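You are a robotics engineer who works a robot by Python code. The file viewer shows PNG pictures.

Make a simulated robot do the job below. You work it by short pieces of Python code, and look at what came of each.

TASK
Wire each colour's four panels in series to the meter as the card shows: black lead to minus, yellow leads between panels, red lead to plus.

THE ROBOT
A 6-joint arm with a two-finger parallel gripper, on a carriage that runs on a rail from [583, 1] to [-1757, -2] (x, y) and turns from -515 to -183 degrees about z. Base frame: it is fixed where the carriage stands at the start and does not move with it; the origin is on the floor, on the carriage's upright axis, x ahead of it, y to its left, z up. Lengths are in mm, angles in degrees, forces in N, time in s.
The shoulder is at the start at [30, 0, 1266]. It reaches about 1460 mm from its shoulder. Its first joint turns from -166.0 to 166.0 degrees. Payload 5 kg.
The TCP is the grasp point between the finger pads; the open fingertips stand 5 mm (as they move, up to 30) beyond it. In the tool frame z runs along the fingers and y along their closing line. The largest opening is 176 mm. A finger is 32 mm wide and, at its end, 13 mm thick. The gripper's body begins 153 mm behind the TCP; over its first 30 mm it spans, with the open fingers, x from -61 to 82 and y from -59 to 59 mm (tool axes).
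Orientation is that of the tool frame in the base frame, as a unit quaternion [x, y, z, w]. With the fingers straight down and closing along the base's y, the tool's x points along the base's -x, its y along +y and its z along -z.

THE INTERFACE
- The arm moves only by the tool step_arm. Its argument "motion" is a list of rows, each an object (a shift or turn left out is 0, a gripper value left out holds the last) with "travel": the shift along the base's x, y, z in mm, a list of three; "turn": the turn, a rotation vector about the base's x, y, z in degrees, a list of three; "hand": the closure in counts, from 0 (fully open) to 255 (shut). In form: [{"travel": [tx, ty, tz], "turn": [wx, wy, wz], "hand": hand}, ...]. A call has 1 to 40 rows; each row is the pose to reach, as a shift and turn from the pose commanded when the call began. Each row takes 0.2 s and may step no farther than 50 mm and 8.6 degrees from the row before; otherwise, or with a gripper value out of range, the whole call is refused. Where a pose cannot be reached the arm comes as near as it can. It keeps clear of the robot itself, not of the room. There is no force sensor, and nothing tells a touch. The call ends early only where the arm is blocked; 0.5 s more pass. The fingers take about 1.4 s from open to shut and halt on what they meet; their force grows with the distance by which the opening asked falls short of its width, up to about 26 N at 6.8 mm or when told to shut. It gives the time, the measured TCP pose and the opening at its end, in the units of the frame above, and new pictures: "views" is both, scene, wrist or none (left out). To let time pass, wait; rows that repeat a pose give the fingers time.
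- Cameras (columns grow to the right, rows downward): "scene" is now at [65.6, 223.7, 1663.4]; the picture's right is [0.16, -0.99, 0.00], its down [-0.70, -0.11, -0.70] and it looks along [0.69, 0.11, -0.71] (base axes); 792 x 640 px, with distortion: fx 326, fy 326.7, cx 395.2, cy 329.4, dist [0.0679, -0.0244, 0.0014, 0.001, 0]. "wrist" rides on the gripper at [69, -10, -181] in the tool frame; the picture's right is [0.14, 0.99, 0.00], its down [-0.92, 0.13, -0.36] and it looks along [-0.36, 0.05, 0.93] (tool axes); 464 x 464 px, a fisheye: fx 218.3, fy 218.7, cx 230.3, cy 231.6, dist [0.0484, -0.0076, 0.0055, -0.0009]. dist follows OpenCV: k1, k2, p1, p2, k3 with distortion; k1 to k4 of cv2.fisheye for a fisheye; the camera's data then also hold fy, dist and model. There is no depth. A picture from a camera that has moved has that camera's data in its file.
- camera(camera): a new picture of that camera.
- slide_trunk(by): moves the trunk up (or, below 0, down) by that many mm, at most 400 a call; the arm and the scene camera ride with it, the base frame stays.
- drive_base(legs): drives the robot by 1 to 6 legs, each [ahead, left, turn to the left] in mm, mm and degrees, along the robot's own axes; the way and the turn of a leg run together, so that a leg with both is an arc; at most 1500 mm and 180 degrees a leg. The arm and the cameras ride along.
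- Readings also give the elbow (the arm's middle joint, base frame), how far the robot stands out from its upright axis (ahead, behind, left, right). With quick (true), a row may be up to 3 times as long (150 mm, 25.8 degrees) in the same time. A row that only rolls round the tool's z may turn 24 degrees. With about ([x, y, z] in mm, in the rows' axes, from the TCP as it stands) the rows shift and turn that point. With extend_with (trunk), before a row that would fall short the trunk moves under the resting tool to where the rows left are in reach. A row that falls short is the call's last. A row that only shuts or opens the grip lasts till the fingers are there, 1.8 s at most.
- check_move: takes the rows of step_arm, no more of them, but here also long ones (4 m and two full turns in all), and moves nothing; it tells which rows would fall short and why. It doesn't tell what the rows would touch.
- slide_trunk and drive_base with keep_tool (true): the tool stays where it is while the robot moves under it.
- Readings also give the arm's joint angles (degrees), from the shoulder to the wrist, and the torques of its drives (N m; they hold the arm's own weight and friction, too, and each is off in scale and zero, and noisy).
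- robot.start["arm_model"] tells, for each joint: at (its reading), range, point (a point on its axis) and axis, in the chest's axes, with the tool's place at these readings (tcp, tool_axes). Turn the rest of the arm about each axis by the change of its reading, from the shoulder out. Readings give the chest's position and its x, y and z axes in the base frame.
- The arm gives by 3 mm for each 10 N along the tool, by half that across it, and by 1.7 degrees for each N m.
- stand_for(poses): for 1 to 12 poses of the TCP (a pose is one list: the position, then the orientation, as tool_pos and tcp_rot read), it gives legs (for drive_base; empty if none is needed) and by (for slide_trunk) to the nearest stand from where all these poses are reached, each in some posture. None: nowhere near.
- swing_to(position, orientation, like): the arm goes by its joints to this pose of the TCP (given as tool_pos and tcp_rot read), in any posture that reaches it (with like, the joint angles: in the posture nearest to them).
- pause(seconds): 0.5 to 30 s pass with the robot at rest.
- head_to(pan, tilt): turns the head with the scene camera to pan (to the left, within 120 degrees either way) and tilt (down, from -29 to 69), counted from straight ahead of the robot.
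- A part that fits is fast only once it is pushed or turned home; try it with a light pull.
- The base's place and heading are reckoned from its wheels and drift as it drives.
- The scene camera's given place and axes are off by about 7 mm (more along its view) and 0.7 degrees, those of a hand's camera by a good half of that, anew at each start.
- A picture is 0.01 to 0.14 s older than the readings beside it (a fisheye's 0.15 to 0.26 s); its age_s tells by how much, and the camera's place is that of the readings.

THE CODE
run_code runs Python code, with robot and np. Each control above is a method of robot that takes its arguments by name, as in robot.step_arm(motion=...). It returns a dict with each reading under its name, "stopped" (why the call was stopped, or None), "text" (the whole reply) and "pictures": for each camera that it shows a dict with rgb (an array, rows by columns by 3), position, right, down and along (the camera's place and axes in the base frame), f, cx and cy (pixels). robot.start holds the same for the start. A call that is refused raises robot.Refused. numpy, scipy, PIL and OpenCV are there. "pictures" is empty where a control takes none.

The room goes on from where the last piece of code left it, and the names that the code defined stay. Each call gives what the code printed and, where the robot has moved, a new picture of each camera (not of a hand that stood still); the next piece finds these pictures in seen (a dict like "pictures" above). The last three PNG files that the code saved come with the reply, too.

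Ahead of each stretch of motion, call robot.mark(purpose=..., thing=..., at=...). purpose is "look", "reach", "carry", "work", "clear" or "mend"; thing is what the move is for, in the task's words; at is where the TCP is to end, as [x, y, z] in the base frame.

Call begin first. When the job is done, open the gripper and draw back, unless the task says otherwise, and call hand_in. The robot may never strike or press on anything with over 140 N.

Request:
begin()

```text
The code runs in /workdir/runs/start0.
time_s: 0.0
tool_pos: [588.9, -338.5, 1097.8]
tcp_rot: [0.001, 1.0, 0.0, 0.0]
grip_width: 176.0
joint angles: [31.2, 30.3, 0.0, 117.6, 0.0, 32.1, -31.2]
joint torques: [0.43, -50.44, 6.11, -11.96, -0.14, 0.01, 0.4]
elbow: [343.4, -191.3, 1804.3]
trunk travel left (down, up): [-233.0, 117.0]
robot x, y, heading: [1.0, -0.4, 0.1]
stands out: [813.0, 1987.0, 352.0, 459.0]
chest position: [0.4, -0.1, 1265.6]
chest axes: [[1.0, 0.0, 0.0], [0.0, 1.0, 0.0], [0.0, 0.0, 1.0]]
head pan, tilt: [9.1, 45.5]
at 0 s; pictures: scene, wrist
```

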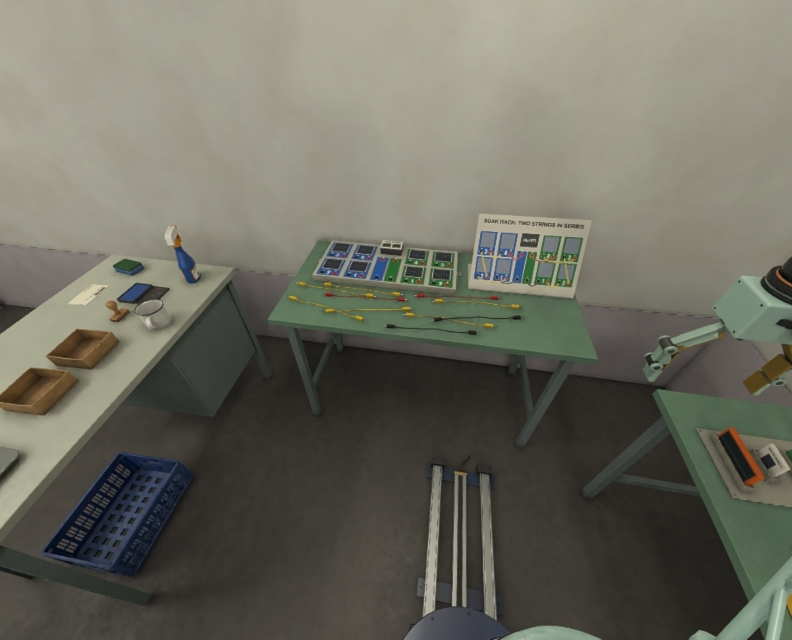

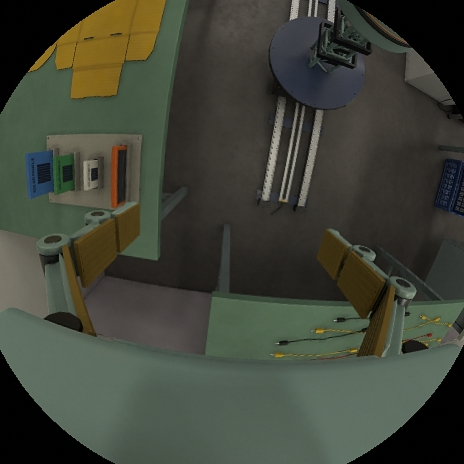

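```python
import cv2, json
from PIL import Image
print({k:(v if k!='pictures' else None) for k,v in robot.start.items()})
p=robot.start['pictures']['scene']
print({k:v for k,v in p.items() if k!='rgb'})
print({k:v for k,v in robot.start['pictures']['wrist'].items() if k!='rgb'})
im=Image.fromarray(p['rgb']).crop((260,200,610,370)).resize((1400,680),Image.LANCZOS); im.save('a.png')
print([m for m in dir(robot) if not m.startswith('_')])
```

```text
{'stopped': None, 'text': 'time_s: 0.0\ntool_pos: [588.9, -338.5, 1097.8]\ntcp_rot: [0.001, 1.0, 0.0, 0.0]\ngrip_width: 176.0\njoint angles: [31.2, 30.3, 0.0, 117.6, 0.0, 32.1, -31.2]\njoint torques: [0.43, -50.44, 6.11, -11.96, -0.14, 0.01, 0.4]\nelbow: [343.4, -191.3, 1804.3]\ntrunk travel left (down, up): [-233.0, 117.0]\nrobot x, y, heading: [1.0, -0.4, 0.1]\nstands out: [813.0, 1987.0, 352.0, 459.0]\nchest position: [0.4, -0.1, 1265.6]\nchest axes: [[1.0, 0.0, 0.0], [0.0, 1.0, 0.0], [0.0, 0.0, 1.0]]\nhead pan, tilt: [9.1, 45.5]', 'time_s': 0.0, 'tool_pos': [588.9, -338.5, 1097.8], 'tcp_rot': [0.001, 1.0, 0.0, 0.0], 'grip_width': 176.0, 'joint angles': [31.2, 30.3, 0.0, 117.6, 0.0, 32.1, -31.2], 'joint torques': [0.43, -50.44, 6.11, -11.96, -0.14, 0.01, 0.4], 'elbow': [343.4, -191.3, 1804.3], 'trunk travel left (down, up)': [-233.0, 117.0], 'robot x, y, heading': [1.0, -0.4, 0.1], 'stands out': [813.0, 1987.0, 352.0, 459.0], 'chest position': [0.4, -0.1, 1265.6], 'chest axes': [[1.0, 0.0, 0.0], [0.0, 1.0, 0.0], [0.0, 0.0, 1.0]], 'head pan, tilt': [9.1, 45.5], 'pictures': None, 'arm_model': {'at': [31.22, 30.27, 0.0, 117.58, -0.01, 32.15, -31.22], 'range': [[-164.0, 164.0], [-84.0, 118.0], [0.0, 0.0], [2.0, 147.0], [-164.0, 164.0], [-115.0, 115.0], [-172.0, 172.0]], 'point': [[30.0, 0.0, -178.0], [30.0, 0.0, 0.0], [114.0, -50.9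, 168.3], [343.3, -189.9, 538.3], [444.4, -251.2, 434.8], [589.9, -339.4, 164.0], [589.9, -339.4, 94.0]], 'axis': [[0.0, 0.0, -1.0], [0.5184, 0.8552, 0.0], [0.0, 0.0, 0.0], [0.5184, 0.8552, 0.0], [0.4551, -0.2758, -0.8467], [0.5183, 0.8552, -0.0001], [0.0, -0.0001, -1.0]], 'slides': [False, False, False, False, False, False, False], 'tcp': [589.9, -339.4, -169.0], 'tool_axes': [[-1.0, -0.0001, 0.0], [-0.0001, 1.0, -0.0001], [0.0, -0.0001, -1.0]]}}
{'position': array([  65.6,  223.7, 1663.4]), 'right': array([ 0.1577, -0.9875,  0.    ]), 'down': array([-0.7038, -0.1124, -0.7015]), 'along': array([ 0.6927,  0.1106, -0.7127]), 'f': 326.0, 'cx': 395.2, 'cy': 329.4, 'fy': 326.7, 'dist': array([ 0.0679, -0.0244,  0.0014,  0.001 ,  0.    ]), 'model': 'radial', 'age_s': 0.028}
{'position': array([ 521.2, -349.3, 1277.3]), 'right': array([-0.1387,  0.9903, -0.0017]), 'down': array([0.9229, 0.1298, 0.3626]), 'along': array([ 0.3593,  0.0487, -0.9319]), 'f': 218.3, 'cx': 230.3, 'cy': 231.6, 'fy': 218.7, 'dist': array([ 0.0484, -0.0076,  0.0055, -0.0009]), 'model': 'fisheye', 'age_s': 0.226}
['Refused', 'start']
at 0 s; pictures: a.png
```

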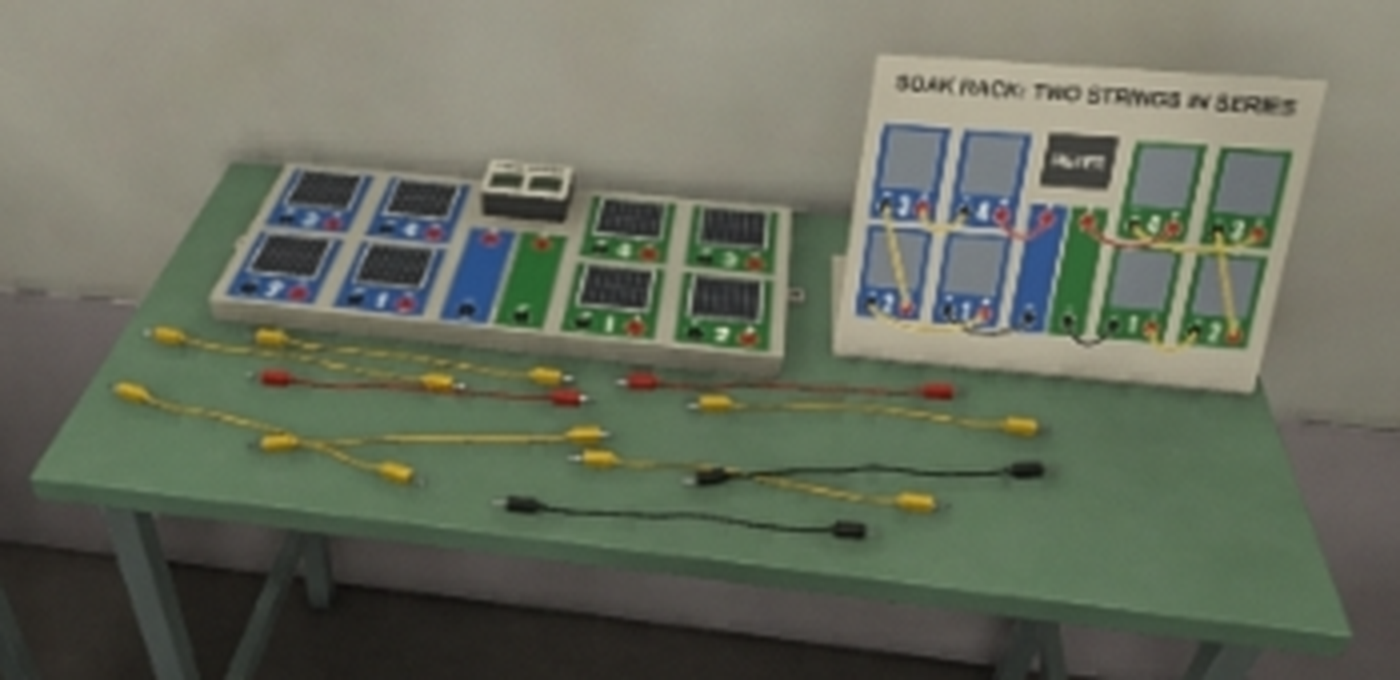

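```python
from scipy.spatial.transform import Rotation as Rot
from scipy.optimize import least_squares
np.set_printoptions(precision=2,suppress=True,linewidth=160)
def KD(p):
    return np.array([[p['f'],0,p['cx']],[0,p['fy'],p['cy']],[0,0,1.]]),np.array(p['dist'],float)
def camR(p):
    R=np.array([p['right'],p['down'],p['along']]).T
    u,s,vt=np.linalg.svd(R); return u@vt
def rays_c(p,uv):
    K,D=KD(p); uv=np.array(uv,float).reshape(-1,1,2)
    if p['model']=='fisheye':
        x=(uv[:,0,0]-K[0,2])/K[0,0]; y=(uv[:,0,1]-K[1,2])/K[1,1]; td=np.hypot(x,y)+1e-12; t=td.copy()
        for i in range(20): t=td/(1+D[0]*t**2+D[1]*t**4+D[2]*t**6+D[3]*t**8)
        return np.c_[np.sin(t)*x/td,np.sin(t)*y/td,np.cos(t)]
    n=cv2.undistortPointsIter(uv,K,D,None,None,(3,50,1e-9)).reshape(-1,2)
    d=np.c_[n,np.ones(len(n))]; return d/np.linalg.norm(d,axis=1)[:,None]
def rays(p,uv): return rays_c(p,uv)@camR(p).T
def hit(p,uv,z):
    d=rays(p,uv); o=np.array(p['position']); t=(z-o[2])/d[:,2]; return o+d*t[:,None]
def proj_c(p,c):
    K,D=KD(p)
    if p['model']=='fisheye':
        r=np.hypot(c[:,0],c[:,1])+1e-12; t=np.arctan2(r,c[:,2]); td=t*(1+D[0]*t**2+D[1]*t**4+D[2]*t**6+D[3]*t**8)
        return np.c_[K[0,0]*td*c[:,0]/r+K[0,2],K[1,1]*td*c[:,1]/r+K[1,2]]
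    x=c[:,0]/c[:,2];y=c[:,1]/c[:,2];r2=x*x+y*y;k=1+D[0]*r2+D[1]*r2**2+D[4]*r2**3
    return np.c_[K[0,0]*(x*k+2*D[2]*x*y+D[3]*(r2+2*x*x))+K[0,2],K[1,1]*(y*k+D[2]*(r2+2*y*y)+2*D[3]*x*y)+K[1,2]]
def proj(p,P):
    P=np.array(P,float).reshape(-1,3); return proj_c(p,(P-p['position'])@camR(p))
def crop(p,box,s,fn,gain=1.0):
    rgb=p['rgb'] if isinstance(p,dict) else p
    im=Image.fromarray(np.clip(rgb*gain,0,255).astype(np.uint8)).crop(box); im=im.resize((im.width*s,im.height*s),Image.BICUBIC); im.save(fn)
def avgpic(cam,n=6):
    ps=[robot.camera(camera=cam)['pictures'][cam] for i in range(n)]
    q=dict(ps[-1]); q['rgb']=np.mean([x['rgb'].astype(float) for x in ps],0); return q
S0=avgpic('scene',6); W0=avgpic('wrist',4)
print(hit(S0,[(317,414),(522,445)],0))
for z in (700,750,800):
    print(z,hit(S0,[(268,320),(598,358),(318,240),(293,326),(570,360),(313,276),(456,289),(458,252),(331,241),(468,288),(575,297)],z))
crop(S0,(620,240,792,420),6,'a.png'); crop(S0,(460,205,600,305),9,'b.png'); crop(W0,(0,150,464,400),3,'c.png',1.5)
```

```text
[[ 949.73  814.03    0.  ]
 [ 950.25 -307.59    0.  ]]
700 [[ 972.46  913.58  700.  ]
 [ 974.52 -398.45  700.  ]
 [1628.79  913.03  700.  ]
 [ 954.64  796.95  700.  ]
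 [ 947.54 -296.1   700.  ]
 [1301.29  830.16  700.  ]
 [1309.93  132.87  700.  ]
 [1629.86  132.27  700.  ]
 [1630.79  838.34  700.  ]
 [1326.1    77.55  700.  ]
 [1332.08 -393.32  700.  ]]
750 [[ 925.4   877.77  750.  ]
 [ 927.35 -366.16  750.  ]
 [1547.66  877.26  750.  ]
 [ 908.5   767.19  750.  ]
 [ 901.77 -269.12  750.  ]
 [1237.16  798.69  750.  ]
 [1245.35  137.59  750.  ]
 [1548.67  137.02  750.  ]
 [1549.56  806.44  750.  ]
 [1260.68   85.13  750.  ]
 [1266.35 -361.29  750.  ]]
800 [[ 878.33  841.97  800.  ]
 [ 880.18 -333.87  800.  ]
 [1466.53  841.48  800.  ]
 [ 862.36  737.44  800.  ]
 [ 856.   -242.14  800.  ]
 [1173.03  767.21  800.  ]
 [1180.77  142.3   800.  ]
 [1467.49  141.76  800.  ]
 [1468.33  774.54  800.  ]
 [1195.26   92.72  800.  ]
 [1200.62 -329.27  800.  ]]
at 0 s; pictures: a.png, b.png, c.png
```

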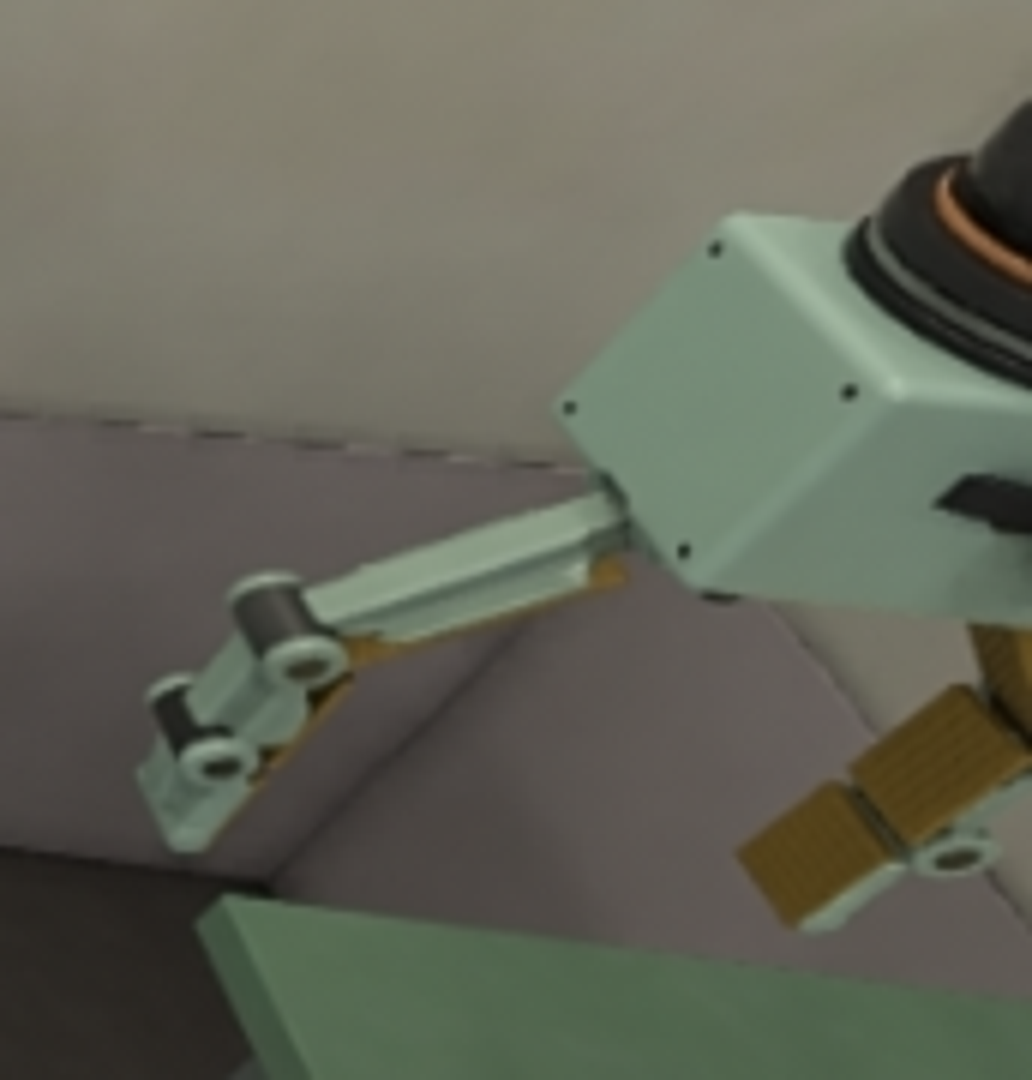

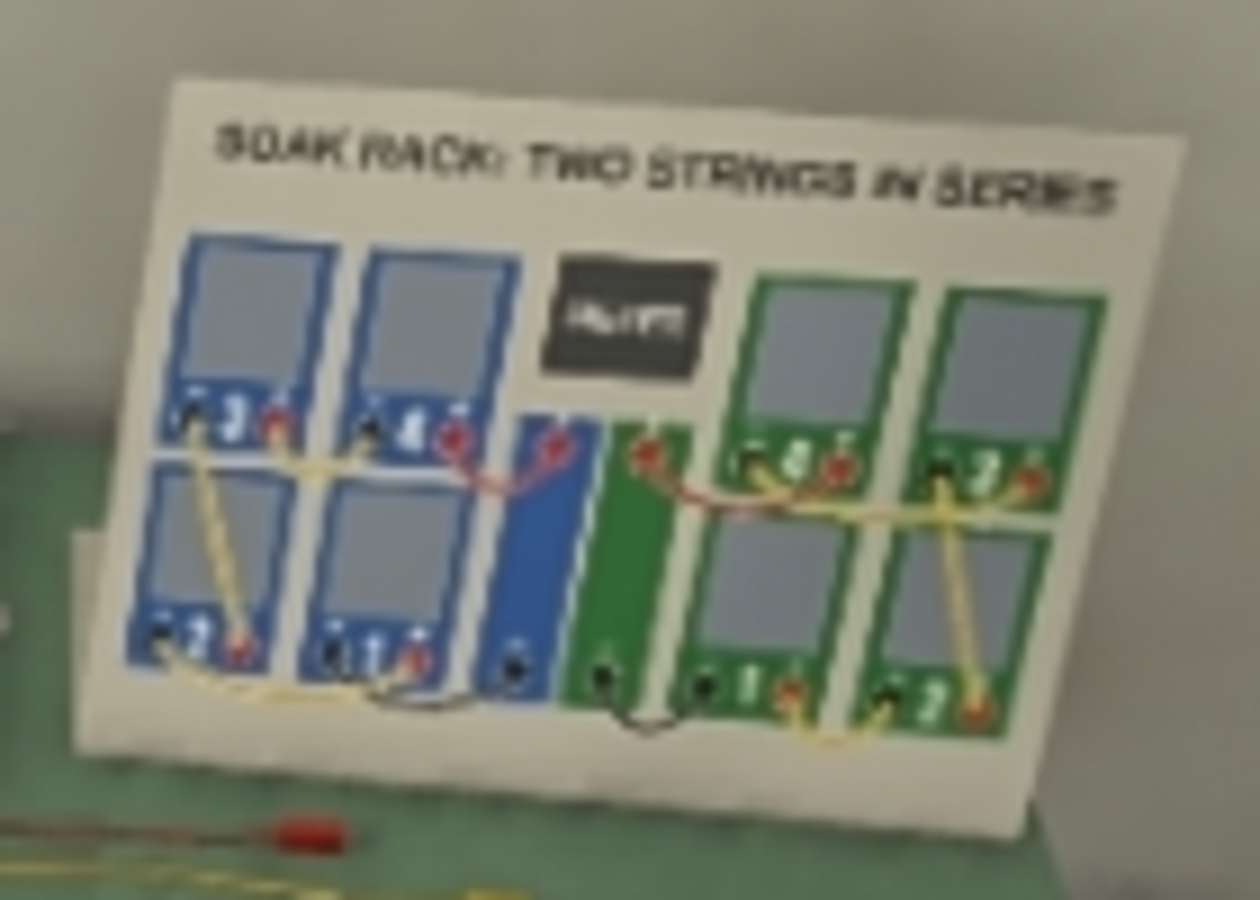

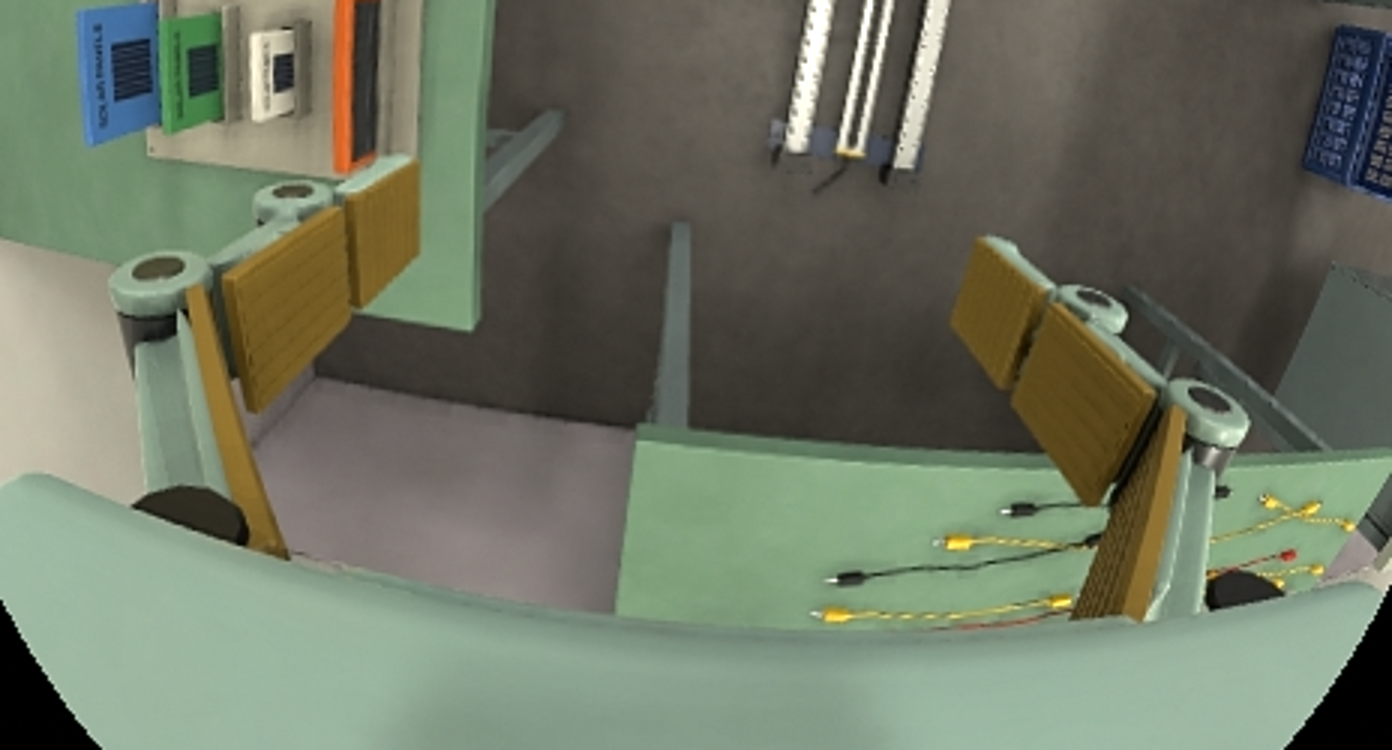

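```python
def tri(obs):
    A=np.zeros((3,3));b=np.zeros(3);L=[]
    for p,uv in obs:
        d=rays(p,[uv])[0];o=np.array(p['position']);M=np.eye(3)-np.outer(d,d);A+=M;b+=M@o;L.append((M,o))
    X=np.linalg.solve(A,b); return X,[round(float(np.linalg.norm(M@(X-o))),1) for M,o in L]
print(tri([(S0,(597.5,358.5)),(W0,(637/3,150+441/3))]))
print(tri([(S0,(260+850/4,200+530/4)),(W0,(1019/3,150+510/3))]))
print(tri([(S0,(260+917/4,200+501/4)),(W0,(958/3,150+543/3))]))
print(tri([(S0,(260+1027/4,200+470/4)),(W0,(848/3,150+578/3))]))
print(tri([(S0,(260+1020/4,200+427/4)),(W0,(836/3,150+615/3))]))
AM=robot.start['arm_model']; J=[0,1,3,4,5,6]
AT=np.array(AM['at'])[J]; PT=np.array(AM['point'])[J]; AX=np.array(AM['axis'])[J]; AX=AX/np.linalg.norm(AX,axis=1)[:,None]; RG=np.array(AM['range'])[J]
def fk(q,full=False):
    R=np.eye(3);t=np.zeros(3);pts=[]
    for i in range(6):
        pts.append(R@PT[i]+t)
        Ri=Rot.from_rotvec(AX[i]*np.radians(q[i]-AT[i])).as_matrix()
        t=t+R@(PT[i]-Ri@PT[i]);R=R@Ri
    P=R@np.array(AM['tcp'])+t; M=R@np.array(AM['tool_axes']).T
    return (P,M,pts) if full else (P,M)
P,M,pts=fk(np.zeros(6),True); print(P,M,np.array(pts))
print(fk(AT))
```

```text
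(array([ 909.5 , -347.78,  777.9 ]), [8.2, 8.2])
(array([957.52,  72.99, 789.37]), [9.2, 9.2])
(array([1001.18,   11.19,  795.27]), [9.8, 9.8])
(array([1067.56,  -96.89,  789.27]), [9.5, 9.5])
(array([1126.12,  -95.02,  795.12]), [10.8, 10.8])
[  30.07    0.02 1452.94] [[ 1.  0. -0.]
 [-0.  1. -0.]
 [ 0.  0.  1.]] [[  30.      0.   -178.  ]
 [  30.      0.     -0.  ]
 [  75.07    0.01  649.58]
 [  30.04   -0.    800.13]
 [  30.09   -0.   1119.94]
 [  30.09    0.   1189.94]]
(array([ 589.9, -339.4, -169. ]), array([[-1., -0.,  0.],
       [-0.,  1., -0.],
       [ 0., -0., -1.]]))
at 0 s; pictures: none, as the robot has not moved
```

```python
robot.mark(purpose="reach",thing="leads on the table",at=[1139,-338,1098])
r=robot.drive_base(legs=[[550,0,0]]); print(r['text'])
S1=avgpic('scene',8); W1=avgpic('wrist',6)
print({k:v for k,v in S1.items() if k!='rgb'})
```

```text
time_s: 3.6
tool_pos: [1151.4, -340.4, 1097.1]
tcp_rot: [0.002, 1.0, 0.0, 0.0]
grip_width: 176.0
joint angles: [31.2, 30.3, 0.0, 117.6, 0.0, 32.1, -31.2]
joint torques: [1.28, -51.89, 6.26, -11.8, -0.05, 0.0, 0.59]
elbow: [903.8, -189.4, 1804.8]
trunk travel left (down, up): [-233.0, 117.0]
robot x, y, heading: [562.4, -3.5, -0.1]
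stands out: [662.0, 2550.0, 352.0, 459.0]
chest position: [563.7, 0.4, 1265.9]
chest axes: [[1.0, -0.0016, -0.0001], [0.0016, 1.0, 0.0], [0.0001, 0.0, 1.0]]
head pan, tilt: [9.1, 45.5]
{'position': array([ 628.3,  223.9, 1663.4]), 'right': array([ 0.16, -0.99,  0.  ]), 'down': array([-0.7 , -0.11, -0.7 ]), 'along': array([ 0.69,  0.11, -0.71]), 'f': 326.0, 'cx': 395.2, 'cy': 329.4, 'fy': 326.7, 'dist': array([ 0.07, -0.02,  0.  ,  0.  ,  0.  ]), 'model': 'radial', 'age_s': 0.027}
at 4 s; pictures: scene, wrist
```

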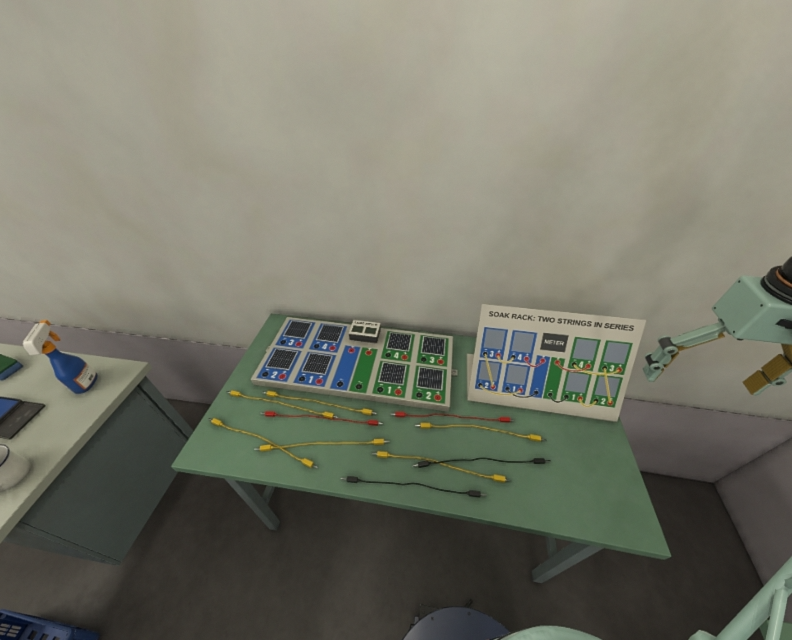

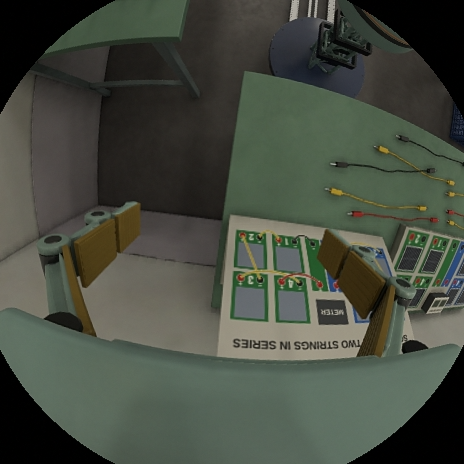

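```python
crop(S1,(200,305,400,485),7,'a.png',1.3); crop(S1,(370,310,570,510),7,'b.png',1.3); crop(W1,(210,60,464,370),5,'c.png',1.3)
```

```text
at 4 s; pictures: a.png, b.png, c.png
```

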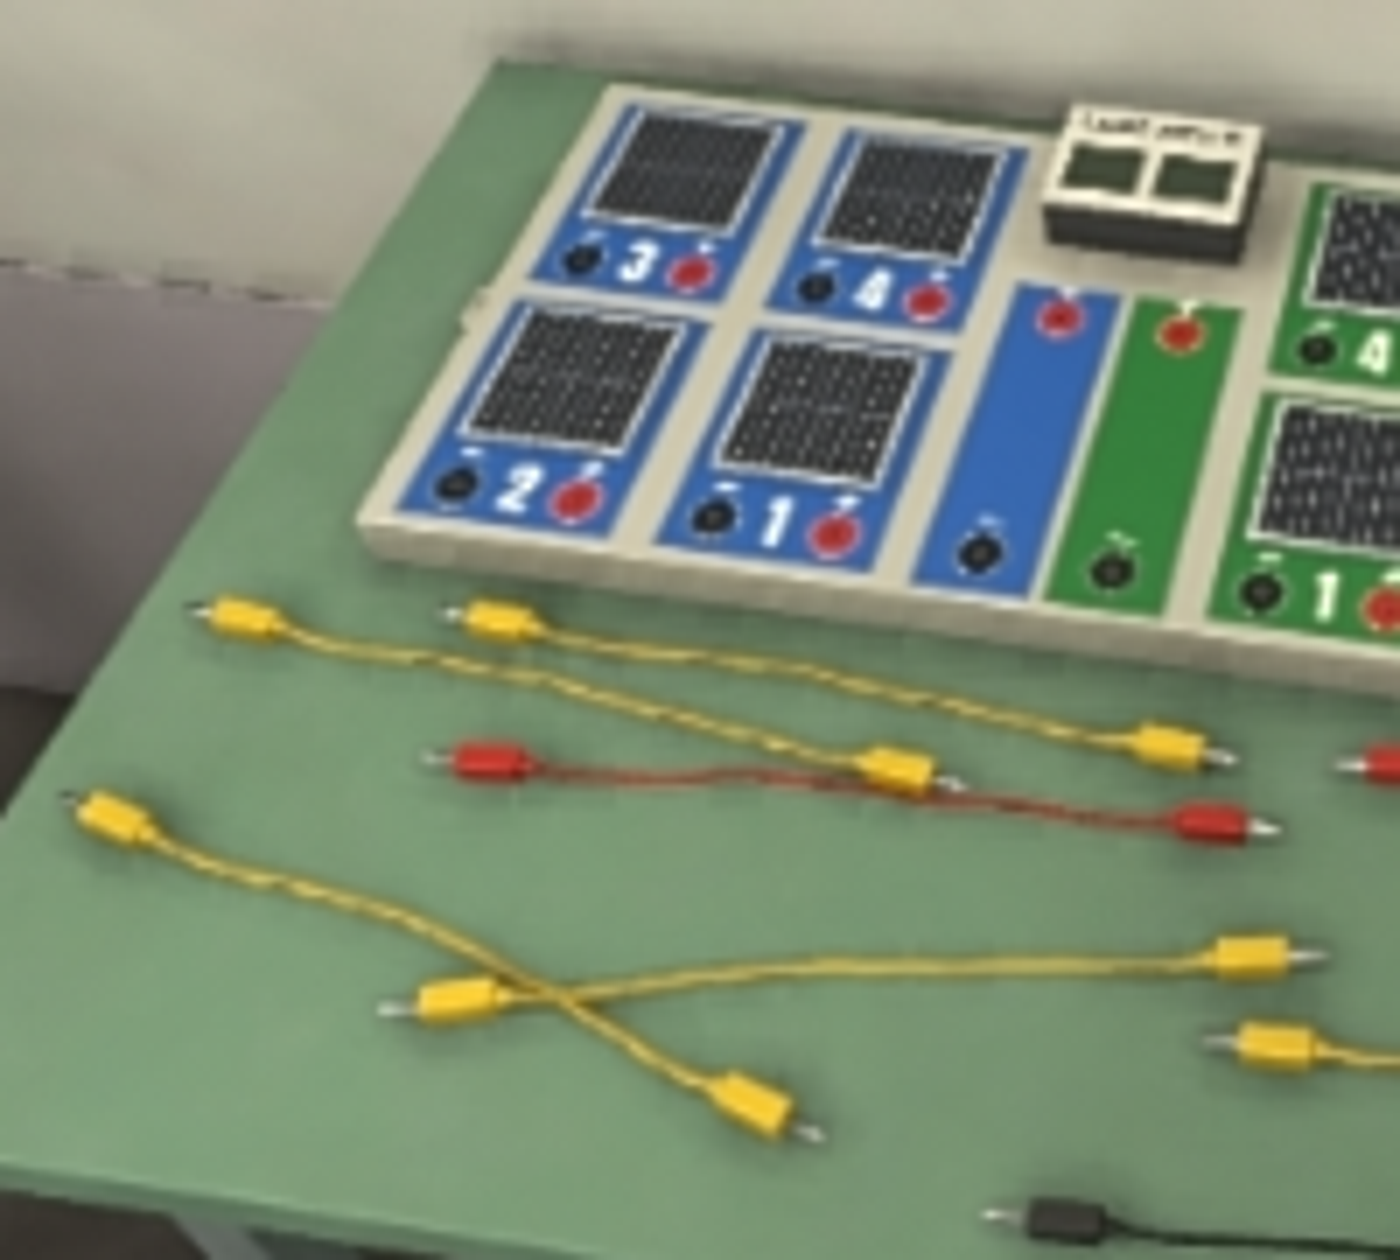

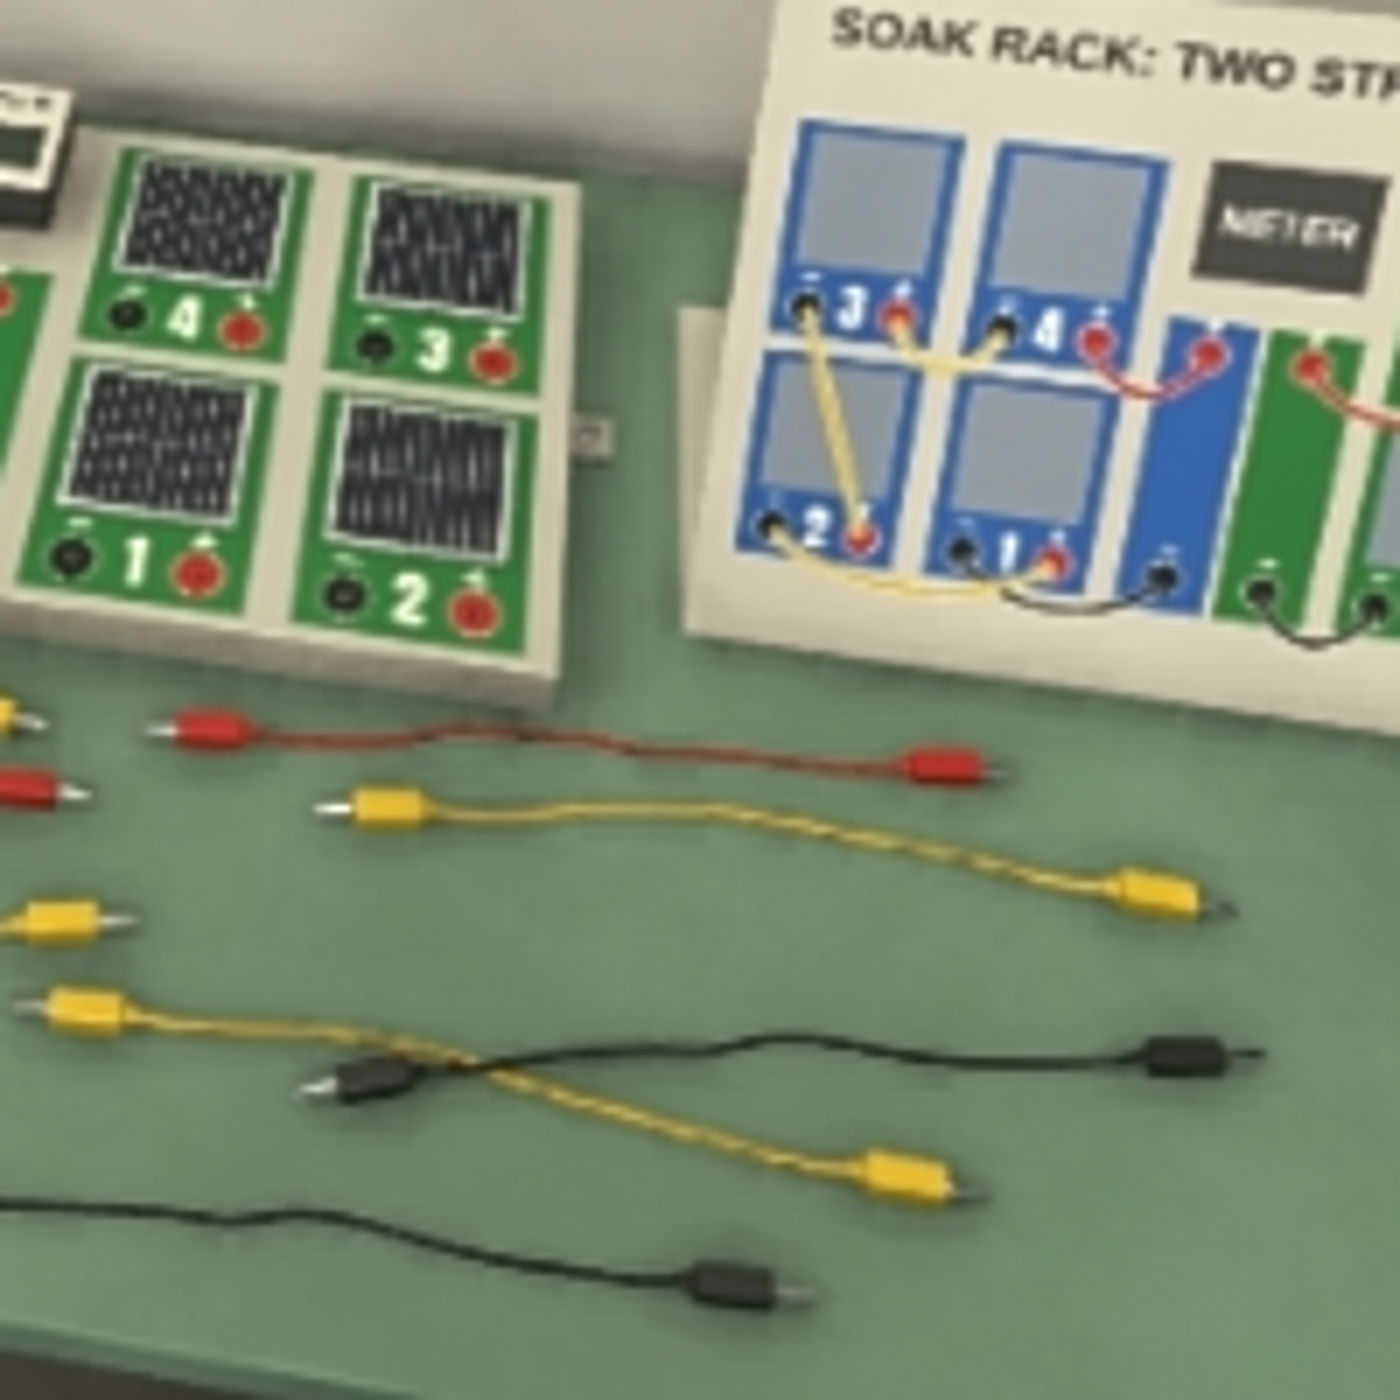

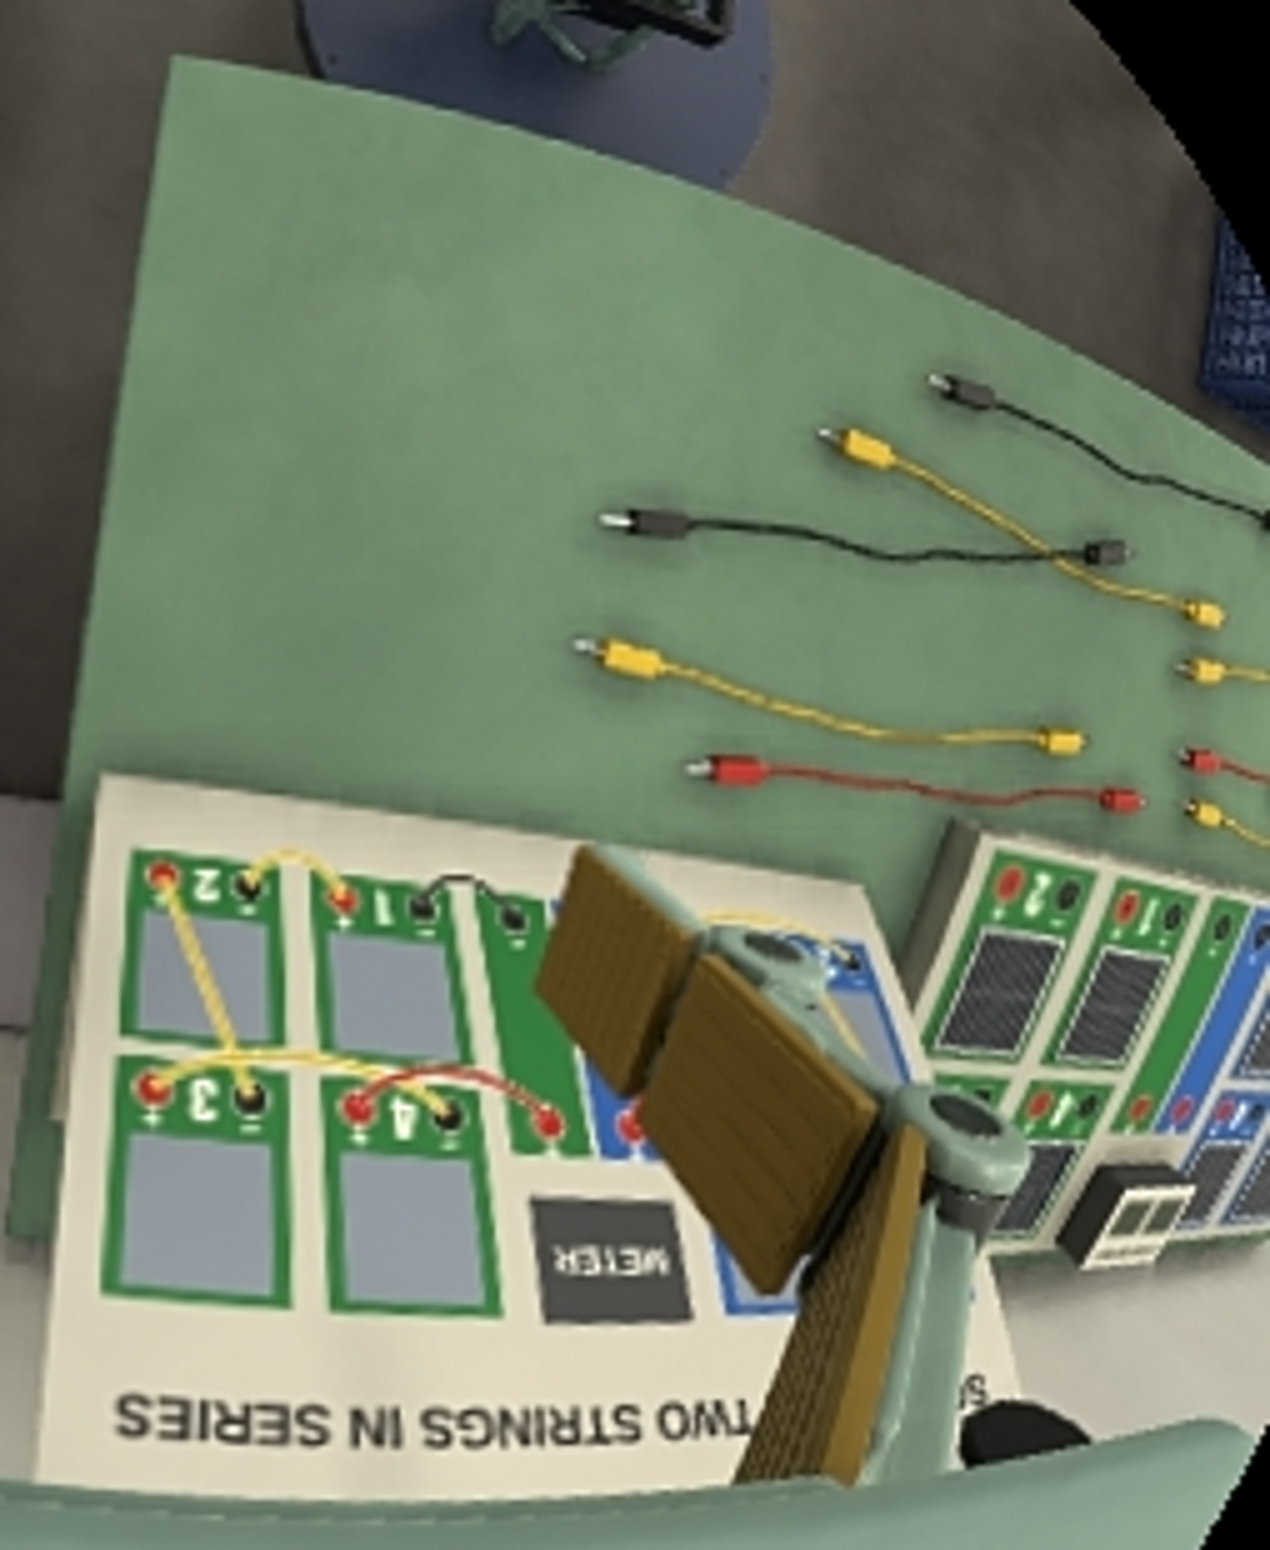

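```python
def cv(x0,y0,s): return lambda X,Y:(x0+(X+.5)/s-.5,y0+(Y+.5)/s-.5)
a=cv(200,305,7);b=cv(370,310,7);c=cv(210,60,5);s0=cv(260,200,4);w0=cv(0,150,3)
OB={'S1':{},'S0':{},'W1':{},'W0':{}}
OB['S1'].update({'B3-':a(581,259),'B3+':a(690,272),'B4-':a(816,287),'B4+':a(927,301),'BM+':a(1059,317),'GM+':a(1180,333),'G4-':a(1317,349),
'B2-':a(455,484),'B2+':a(576,499),'B1-':a(712,516),'B1+':a(833,534),'BM-':a(979,553),'GM-':a(1111,572),'G1-':a(1261,593),
'G4+':b(241,329),'G3-':b(375,346),'G3+':b(494,362),'G1+':b(198,574),'G2-':b(343,594),'G2+':b(474,613),
'y1L':a(243,617),'y1R':a(898,770),'y2L':a(497,620),'y2R':a(1169,748),'r1L':a(489,762),'r1R':a(1211,824),'y3L':a(112,817),'y3R':a(754,1103),'y4L':a(456,1000),'y4R':a(1252,956),
'y5L':a(1276,1045),'y5R':b(907,1177),'k1L':a(1065,1221),'k1R':b(734,1285),'k2L':b(375,1079),'k2R':b(1185,1056),'y6L':b(388,808),'y6R':b(1159,893),'r2L':b(211,730),'r2R':b(945,766)})
OB['S0'].update({'B3-':s0(288,219),'B3+':s0(333,224),'B4-':s0(388,228),'B4+':s0(434,233),'BM+':s0(490,238),'GM+':s0(541,243),'G4-':s0(600,249),'G4+':s0(649,254),'G3-':s0(707,260),'G3+':s0(758,266),
'B2-':s0(251,288),'B2+':s0(298,293),'B1-':s0(356,299),'B1+':s0(405,304),'BM-':s0(466,310),'GM-':s0(520,316),'G1-':s0(583,322),'G1+':s0(635,327),'G2-':s0(695,333),'G2+':s0(749,339),
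'y1L':s0(168,335),'y1R':s0(437,382),'y2L':s0(270,337),'y2R':s0(545,375),'r1L':s0(275,378),'r1R':s0(566,398),'y3L':s0(129,391),'y3R':s0(396,472),'y4L':s0(279,442),'y4R':s0(584,434),
'y5L':s0(598,458),'y5R':s0(917,501),'k1L':s0(520,504),'k1R':s0(850,530),'k2L':s0(709,476),'k2R':s0(1027,470),'y6L':s0(716,403),'y6R':s0(1020,427),'r2L':s0(642,381),'r2R':s0(938,391)})
OB['W1'].update({'k1R':c(971,392),'y5R':c(866,448),'k2R':c(660,523),'k2L':c(1107,552),'y6R':c(631,659),'y6L':c(1062,741),'r2R':c(738,770),'r2L':c(1121,799),'y5L':c(1206,613),'y4R':c(1206,670),'r1R':c(1202,762),'y2R':c(1206,815),
'G2+':c(1008,886),'G2-':c(1068,896),'G1+':c(1126,907),'G1-':c(1173,917),'GM-':c(1221,926),'G4+':c(1039,1107),'GM+':c(1140,1110),'BM+':c(1182,1111)})
OB['W0'].update({'k1R':w0(1020,510),'y5R':w0(958,543),'k2R':w0(849,578),'y6R':w0(836,615),'y6L':w0(1059,602)})
PIC={'S0':S0,'S1':S1,'W0':W0,'W1':W1}
def adj(p,e,dx=np.zeros(3)):
    q=dict(p);R=camR(p);q['position']=np.array(p['position'])+R@e[:3]+dx;R=R@Rot.from_rotvec(np.radians(e[3:6])).as_matrix()
    q['right'],q['down'],q['along']=R.T;return q
names=list(OB['S1']);SOCK=names[:20];PL=names[20:]
def unpack(x):
    P={n:np.array([x[17+2*i],x[18+2*i],x[15] if n in SOCK else x[16]]) for i,n in enumerate(names)};return P
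def res(x):
    P=unpack(x);out=[x[:3]/4,x[3:6]/.4,x[6:9]/2.5,x[9:12]/.25,x[12:15]/[4,1.5,.5]]
    for k,o in OB.items():
        q=adj(PIC[k],x[:6] if k[0]=='S' else x[6:12],x[12:15] if k[1]=='0' else np.zeros(3))
        out.append(((proj(q,[P[n] for n in o])-np.array(list(o.values())))/.4).ravel())
    return np.concatenate(out)
x0=np.r_[np.zeros(15),790,760,np.concatenate([hit(S1,[OB['S1'][n]],770)[0,:2] for n in names])]
s=least_squares(res,x0);print(s.x[:17],np.sqrt(np.mean(s.fun**2)));print(np.sqrt(np.diag(np.linalg.inv(s.jac.T@s.jac)))[:19])
P0=unpack(s.x);ES=s.x[:6].copy();EW=s.x[6:12].copy()
for n in names:print(n,P0[n])
```

```text
[  0.25  -2.9    1.45   0.51   0.27  -0.33   0.06  -1.25  -0.08  -0.18  -0.07  -0.34  -1.55   0.67   0.24 826.56 803.36] 0.4713246625323003
[3.21 2.82 2.92 0.09 0.13 0.12 2.32 2.23 2.27 0.14 0.12 0.14 2.76 1.19 0.48 3.73 3.7  4.28 5.27]
B3- [1338.41  725.58  826.56]
B3+ [1338.41  670.26  826.56]
B4- [1339.32  605.73  826.56]
B4+ [1339.    549.94  826.56]
BM+ [1339.29  484.01  826.56]
GM+ [1339.25  423.92  826.56]
G4- [1339.39  355.91  826.56]
B2- [1198.26  725.47  826.56]
B2+ [1198.65  670.13  826.56]
B1- [1198.96  606.28  826.56]
B1+ [1198.2   550.52  826.56]
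BM- [1198.51  483.47  826.56]
GM- [1197.58  423.25  826.56]
G1- [1197.93  355.94  826.56]
G4+ [1339.76  300.36  826.56]
G3- [1338.73  235.13  826.56]
G3+ [1337.82  178.38  826.56]
G1+ [1198.34  299.74  826.56]
G2- [1198.71  236.36  826.56]
G2+ [1199.25  179.56  826.56]
y1L [1131.51  798.5   803.36]
y1R [1102.24  494.08  803.36]
y2L [1146.64  689.53  803.36]
y2R [1131.05  384.39  803.36]
r1L [1080.11  662.95  803.36]
r1R [1099.07  358.65  803.36]
y3L [1034.29  802.34  803.36]
y3R [960.74 504.31 803.36]
y4L [982.05 630.24 803.36]
y4R [1045.12  331.32  803.36]
y5L [1012.12  314.53  803.36]
y5R [1002.06    9.83  803.36]
k1L [937.31 378.51 803.36]
k1R [954.27  71.22 803.36]
k2L [1004.18  203.48  803.36]
k2R [1065.44  -96.51  803.36]
y6L [1115.1   207.6   803.36]
y6R [1130.35  -95.43  803.36]
r2L [1138.07  284.62  803.36]
r2R [1172.95  -18.21  803.36]
at 4 s; pictures: none, as the robot has not moved
```

```python
def Ry(a): return Rot.from_euler('y',a,degrees=True).as_matrix()
def Rz(a): return Rot.from_euler('z',a,degrees=True).as_matrix()
CH=np.array([563.7,0.4,1265.9]);CHR=Rz(np.degrees(-0.0016))
def FK(q,ch=None):
    ch=CH if ch is None else ch
    R1=Rz(-q[0]);R2=R1@Ry(q[1]);R3=R2@Ry(q[2]);R=R3@Rz(q[3])@Ry(q[4])@Rz(q[5])
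    e=np.array([30,0,0])+R2@[45.07,0,649.58];w=e+R3@[-45,0,470.36]
    return ch+CHR@(w+R[:,2]*333),CHR@R
def IK(P,R,ch=None):
    ch=CH if ch is None else ch
    R=CHR.T@R;w=CHR.T@(np.array(P)-ch)-333*R[:,2]-[30,0,0]
    q1=-np.degrees(np.arctan2(w[1],w[0]));r=np.hypot(w[0],w[1]);d=np.linalg.norm(w)
    l1=np.hypot(45.07,649.58);l2=np.hypot(45,470.36);a1=np.degrees(np.arctan2(45.07,649.58));a2=np.degrees(np.arctan2(-45,470.36))
    cc=(d*d-l1*l1-l2*l2)/(2*l1*l2)
    if abs(cc)>1:return []
    b=np.degrees(np.arccos(cc));g=np.degrees(np.arctan2(r,w[2]))-np.degrees(np.arctan2(l2*np.sin(np.radians(b)),l1+l2*cc))
    q2=g-a1;q3=b+a1-a2
    M=(Rz(-q1)@Ry(q2+q3)).T@R
    e=Rot.from_matrix(M).as_euler('ZYZ',degrees=True);wr=lambda v:(v+180)%360-180
    return [np.array([q1,q2,q3,e[0],e[1],e[2]]),np.array([q1,q2,q3,wr(e[0]+180),-e[1],wr(e[2]+180)])]
print(FK(AT));print(FK([10,20,30,40,50,60],np.zeros(3)),fk([10,20,30,40,50,60]))
def ori(az,t):
    # az: azimuth of the camera side; t>0: fingers lean toward az (camera on top), t<0: away from it (camera below)
    return Rz(az)@Ry(-t)@np.diag([1,-1,-1.])
print(ori(180,0),ori(90,50))
for n in PL:
    az=90 if n[-1]=='L' else -90
    print(n,*IK(P0[n],ori(az,50)))
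for az in (180,90,-90,225,135):
  print('insert az',az)
  for n in ('B3-','B4+','G4-','G3+','B2-','BM-','G1+','G2+'):
    print(n,*IK(P0[n]+[0,0,40],ori(az,-40)))
```

```text
(array([1153.08, -339.95, 1096.91]), array([[-1.,  0., -0.],
       [ 0.,  1., -0.],
       [ 0., -0., -1.]]))
(array([930.52,   6.23, 919.7 ]), array([[-0.33,  0.03,  0.94],
       [ 0.94,  0.02,  0.33],
       [-0.01,  1.  , -0.04]])) (array([930.53,   7.7 , 919.71]), array([[-0.33,  0.03,  0.94],
       [ 0.94,  0.02,  0.33],
       [-0.01,  1.  , -0.04]]))
[[-1.  0.  0.]
 [ 0.  1.  0.]
 [ 0.  0. -1.]] [[ 0.    1.    0.  ]
 [ 0.64 -0.    0.77]
 [ 0.77  0.   -0.64]]
y1L [-45.37  68.03  99.56 126.13  41.86  13.1 ] [ -45.37   68.03   99.56  -53.87  -41.86 -166.9 ]
y1R [-55.91  73.63  77.1  -26.4   75.47 -16.48] [-55.91  73.63  77.1  153.6  -75.47 163.52]
y2L [-38.23  66.69 107.97 124.31  46.84   5.76] [ -38.23   66.69  107.97  -55.69  -46.84 -174.24]
y2R [-50.04  70.37  88.97 -32.45  66.76 -14.3 ] [-50.04  70.37  88.97 147.55 -66.76 165.7 ]
r1L [-40.05  65.96 116.72 131.61  51.75  -2.62] [-40.05  65.96 116.72 -48.39 -51.75 177.38]
r1R [-50.61  68.93  95.13 -33.18  62.88 -11.31] [-50.61  68.93  95.13 146.82 -62.88 168.69]
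y3L [-51.24  66.68 108.06 138.07  45.99   4.59] [ -51.24   66.68  108.06  -41.93  -45.99 -175.41]
y3R [-64.29  70.7   87.68 -20.8   69.92  -9.83] [-64.29  70.7   87.68 159.2  -69.92 170.17]
y4L [-44.07  66.45 128.   140.79  60.68 -11.88] [-44.07  66.45 128.   -39.21 -60.68 168.12]
y4R [-52.49  67.42 103.   -33.53  57.81  -6.89] [-52.49  67.42 103.   146.47 -57.81 173.11]
y5L [ -8.13  70.19 140.84 119.15  60.29 -35.98] [ -8.13  70.19 140.84 -60.85 -60.29 144.02]
y5R [-33.03  67.64 133.96 -76.81  41.32  27.9 ] [ -33.03   67.64  133.96  103.19  -41.32 -152.1 ]
k1L [-19.8   73.76 146.74 130.4   71.28 -40.21] [-19.8   73.76 146.74 -49.6  -71.28 139.79]
k1R [-42.21  67.66 134.01 -67.1   38.09  26.37] [ -42.21   67.66  134.01  112.9   -38.09 -153.63]
k2L [  7.12  70.65 141.76 109.1   53.54 -41.38] [  7.12  70.65 141.76 -70.9  -53.54 138.62]
k2R [-18.63  67.33 132.74 -89.36  46.58  26.62] [ -18.63   67.33  132.74   90.64  -46.58 -153.38]
y6L [  5.15  66.73 129.83  98.66  50.5  -21.59] [  5.15  66.73 129.83 -81.34 -50.5  158.41]
y6R [-16.63  66.18 125.68 -83.69  47.63  15.47] [ -16.63   66.18  125.68   96.31  -47.63 -164.53]
r2L [ -3.16  66.37 127.37 104.13  52.07 -17.5 ] [ -3.16  66.37 127.37 -75.87 -52.07 162.5 ]
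r2R [-22.3   65.93 117.81 -70.8   48.68   4.61] [ -22.3    65.93  117.81  109.2   -48.68 -175.39]
insert az 180
B3- [-53.9   65.4   82.32 -80.35  31.75 125.01] [-53.9   65.4   82.32  99.65 -31.75 -54.99]
B4+ [ -46.06   59.42  103.36 -113.39   30.24  154.99] [-46.06  59.42 103.36  66.61 -30.24 -25.01]
G4- [ -33.87   56.35  120.12 -143.68   37.11  176.75] [-33.87  56.35 120.12  36.32 -37.11  -3.25]
G3+ [ -18.66   55.76  130.09 -163.35   45.58 -177.4 ] [-18.66  55.76 130.09  16.65 -45.58   2.6 ]
B2- [-61.79  61.69  94.6  -87.08  34.52 141.34] [-61.79  61.69  94.6   92.92 -34.52 -38.66]
BM- [ -51.12   56.11  122.43 -127.57   39.09  178.19] [-51.12  56.11 122.43  52.43 -39.09  -1.81]
G1+ [ -37.56   56.34  138.08 -150.27   52.06 -168.93] [-37.56  56.34 138.08  29.73 -52.06  11.07]
G2+ [ -24.69   58.03  145.22 -162.32   61.77 -169.25] [-24.69  58.03 145.22  17.68 -61.77  10.75]
insert az 90
B3-
B4+ [-45.79  79.65  43.09 -26.69  88.43 144.01] [-45.79  79.65  43.09 153.31 -88.43 -35.99]
G4- [-37.47  67.81  75.05 -33.44  67.97 148.83] [-37.47  67.81  75.05 146.56 -67.97 -31.17]
G3+ [-27.88  62.47  91.87 -43.38  55.89 152.44] [-27.88  62.47  91.87 136.62 -55.89 -27.56]
B2-
BM- [-49.15  66.84  77.95 -26.67  69.77 156.25] [-49.15  66.84  77.95 153.33 -69.77 -23.75]
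G1+ [-40.43  60.46  99.18 -36.73  55.01 161.11] [-40.43  60.46  99.18 143.27 -55.01 -18.89]
G2+ [-33.09  58.11 109.27 -46.64  47.85 165.69] [-33.09  58.11 109.27 133.36 -47.85 -14.31]
insert az -90
B3- [ -34.56   65.67   81.5    78.31   32.76 -124.31] [ -34.56   65.67   81.5  -101.69  -32.76   55.69]
B4+ [ -24.33   61.43   95.56   84.48   36.08 -142.74] [-24.33  61.43  95.56 -95.52 -36.08  37.26]
G4- [ -10.84   59.24  104.13   80.61   39.8  -153.93] [-10.84  59.24 104.13 -99.39 -39.8   26.07]
G3+ [   2.68   58.78  106.1    70.31   42.99 -157.54] [   2.68   58.78  106.1  -109.69  -42.99   22.46]
B2- [ -40.3    60.4    99.41  104.3    30.44 -148.65] [-40.3   60.4   99.41 -75.7  -30.44  31.35]
BM- [ -24.08   56.72  117.25  106.98   37.88 -171.  ] [-24.08  56.72 117.25 -73.02 -37.88   9.  ]
G1+ [  -8.13   55.99  123.77   97.76   39.97 -179.64] [ -8.13  55.99 123.77 -82.24 -39.97   0.36]
G2+ [  3.2   55.96 124.28  86.99  39.99 179.63] [  3.2   55.96 124.28 -93.01 -39.99  -0.37]
insert az 225
B3- [ -44.14   61.78   94.31  177.78   16.09 -178.6 ] [-44.14  61.78  94.31  -2.22 -16.09   1.4 ]
B4+ [ -33.93   57.92  110.21  164.86   28.43 -175.21] [-33.93  57.92 110.21 -15.14 -28.43   4.79]
G4- [ -19.05   56.19  121.53  152.7    37.97 -178.38] [-19.05  56.19 121.53 -27.3  -37.97   1.62]
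G3+ [ -2.67  55.86 125.91 138.95  41.32 178.19] [ -2.67  55.86 125.91 -41.05 -41.32  -1.81]
B2- [ -51.79   58.37  108.02 -170.34   26.52  176.48] [-51.79  58.37 108.02   9.66 -26.52  -3.52]
BM- [-36.28  55.76 129.77 172.06  45.46 178.82] [-36.28  55.76 129.77  -7.94 -45.46  -1.18]
G1+ [-18.18  56.64 139.86 159.23  55.14 170.98] [-18.18  56.64 139.86 -20.77 -55.14  -9.02]
G2+ [ -3.6   57.2  142.4  149.07  55.94 164.44] [ -3.6   57.2  142.4  -30.93 -55.94 -15.56]
insert az 135
B3- [-56.    78.5   46.03 -42.04  70.48 120.88] [-56.    78.5   46.03 137.96 -70.48 -59.12]
B4+ [-49.82  66.58  78.72 -53.18  53.15 134.85] [-49.82  66.58  78.72 126.82 -53.15 -45.15]
G4- [-40.55  60.01 100.95 -72.51  42.21 151.04] [-40.55  60.01 100.95 107.49 -42.21 -28.96]
G3+ [-29.15  57.04 115.14 -96.52  38.47 167.86] [-29.15  57.04 115.14  83.48 -38.47 -12.14]
B2- [-62.75  71.32  65.09 -42.46  65.14 133.6 ] [-62.75  71.32  65.09 137.54 -65.14 -46.4 ]
BM- [-54.54  59.96 101.13 -61.24  46.33 153.78] [-54.54  59.96 101.13 118.76 -46.33 -26.22]
G1+ [-44.93  56.34 120.16 -86.01  40.12 174.57] [-44.93  56.34 120.16  93.99 -40.12  -5.43]
G2+ [ -36.14   55.76  129.78 -105.28   41.16 -171.67] [-36.14  55.76 129.78  74.72 -41.16   8.33]
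at 4 s; pictures: none, as the robot has not moved
```

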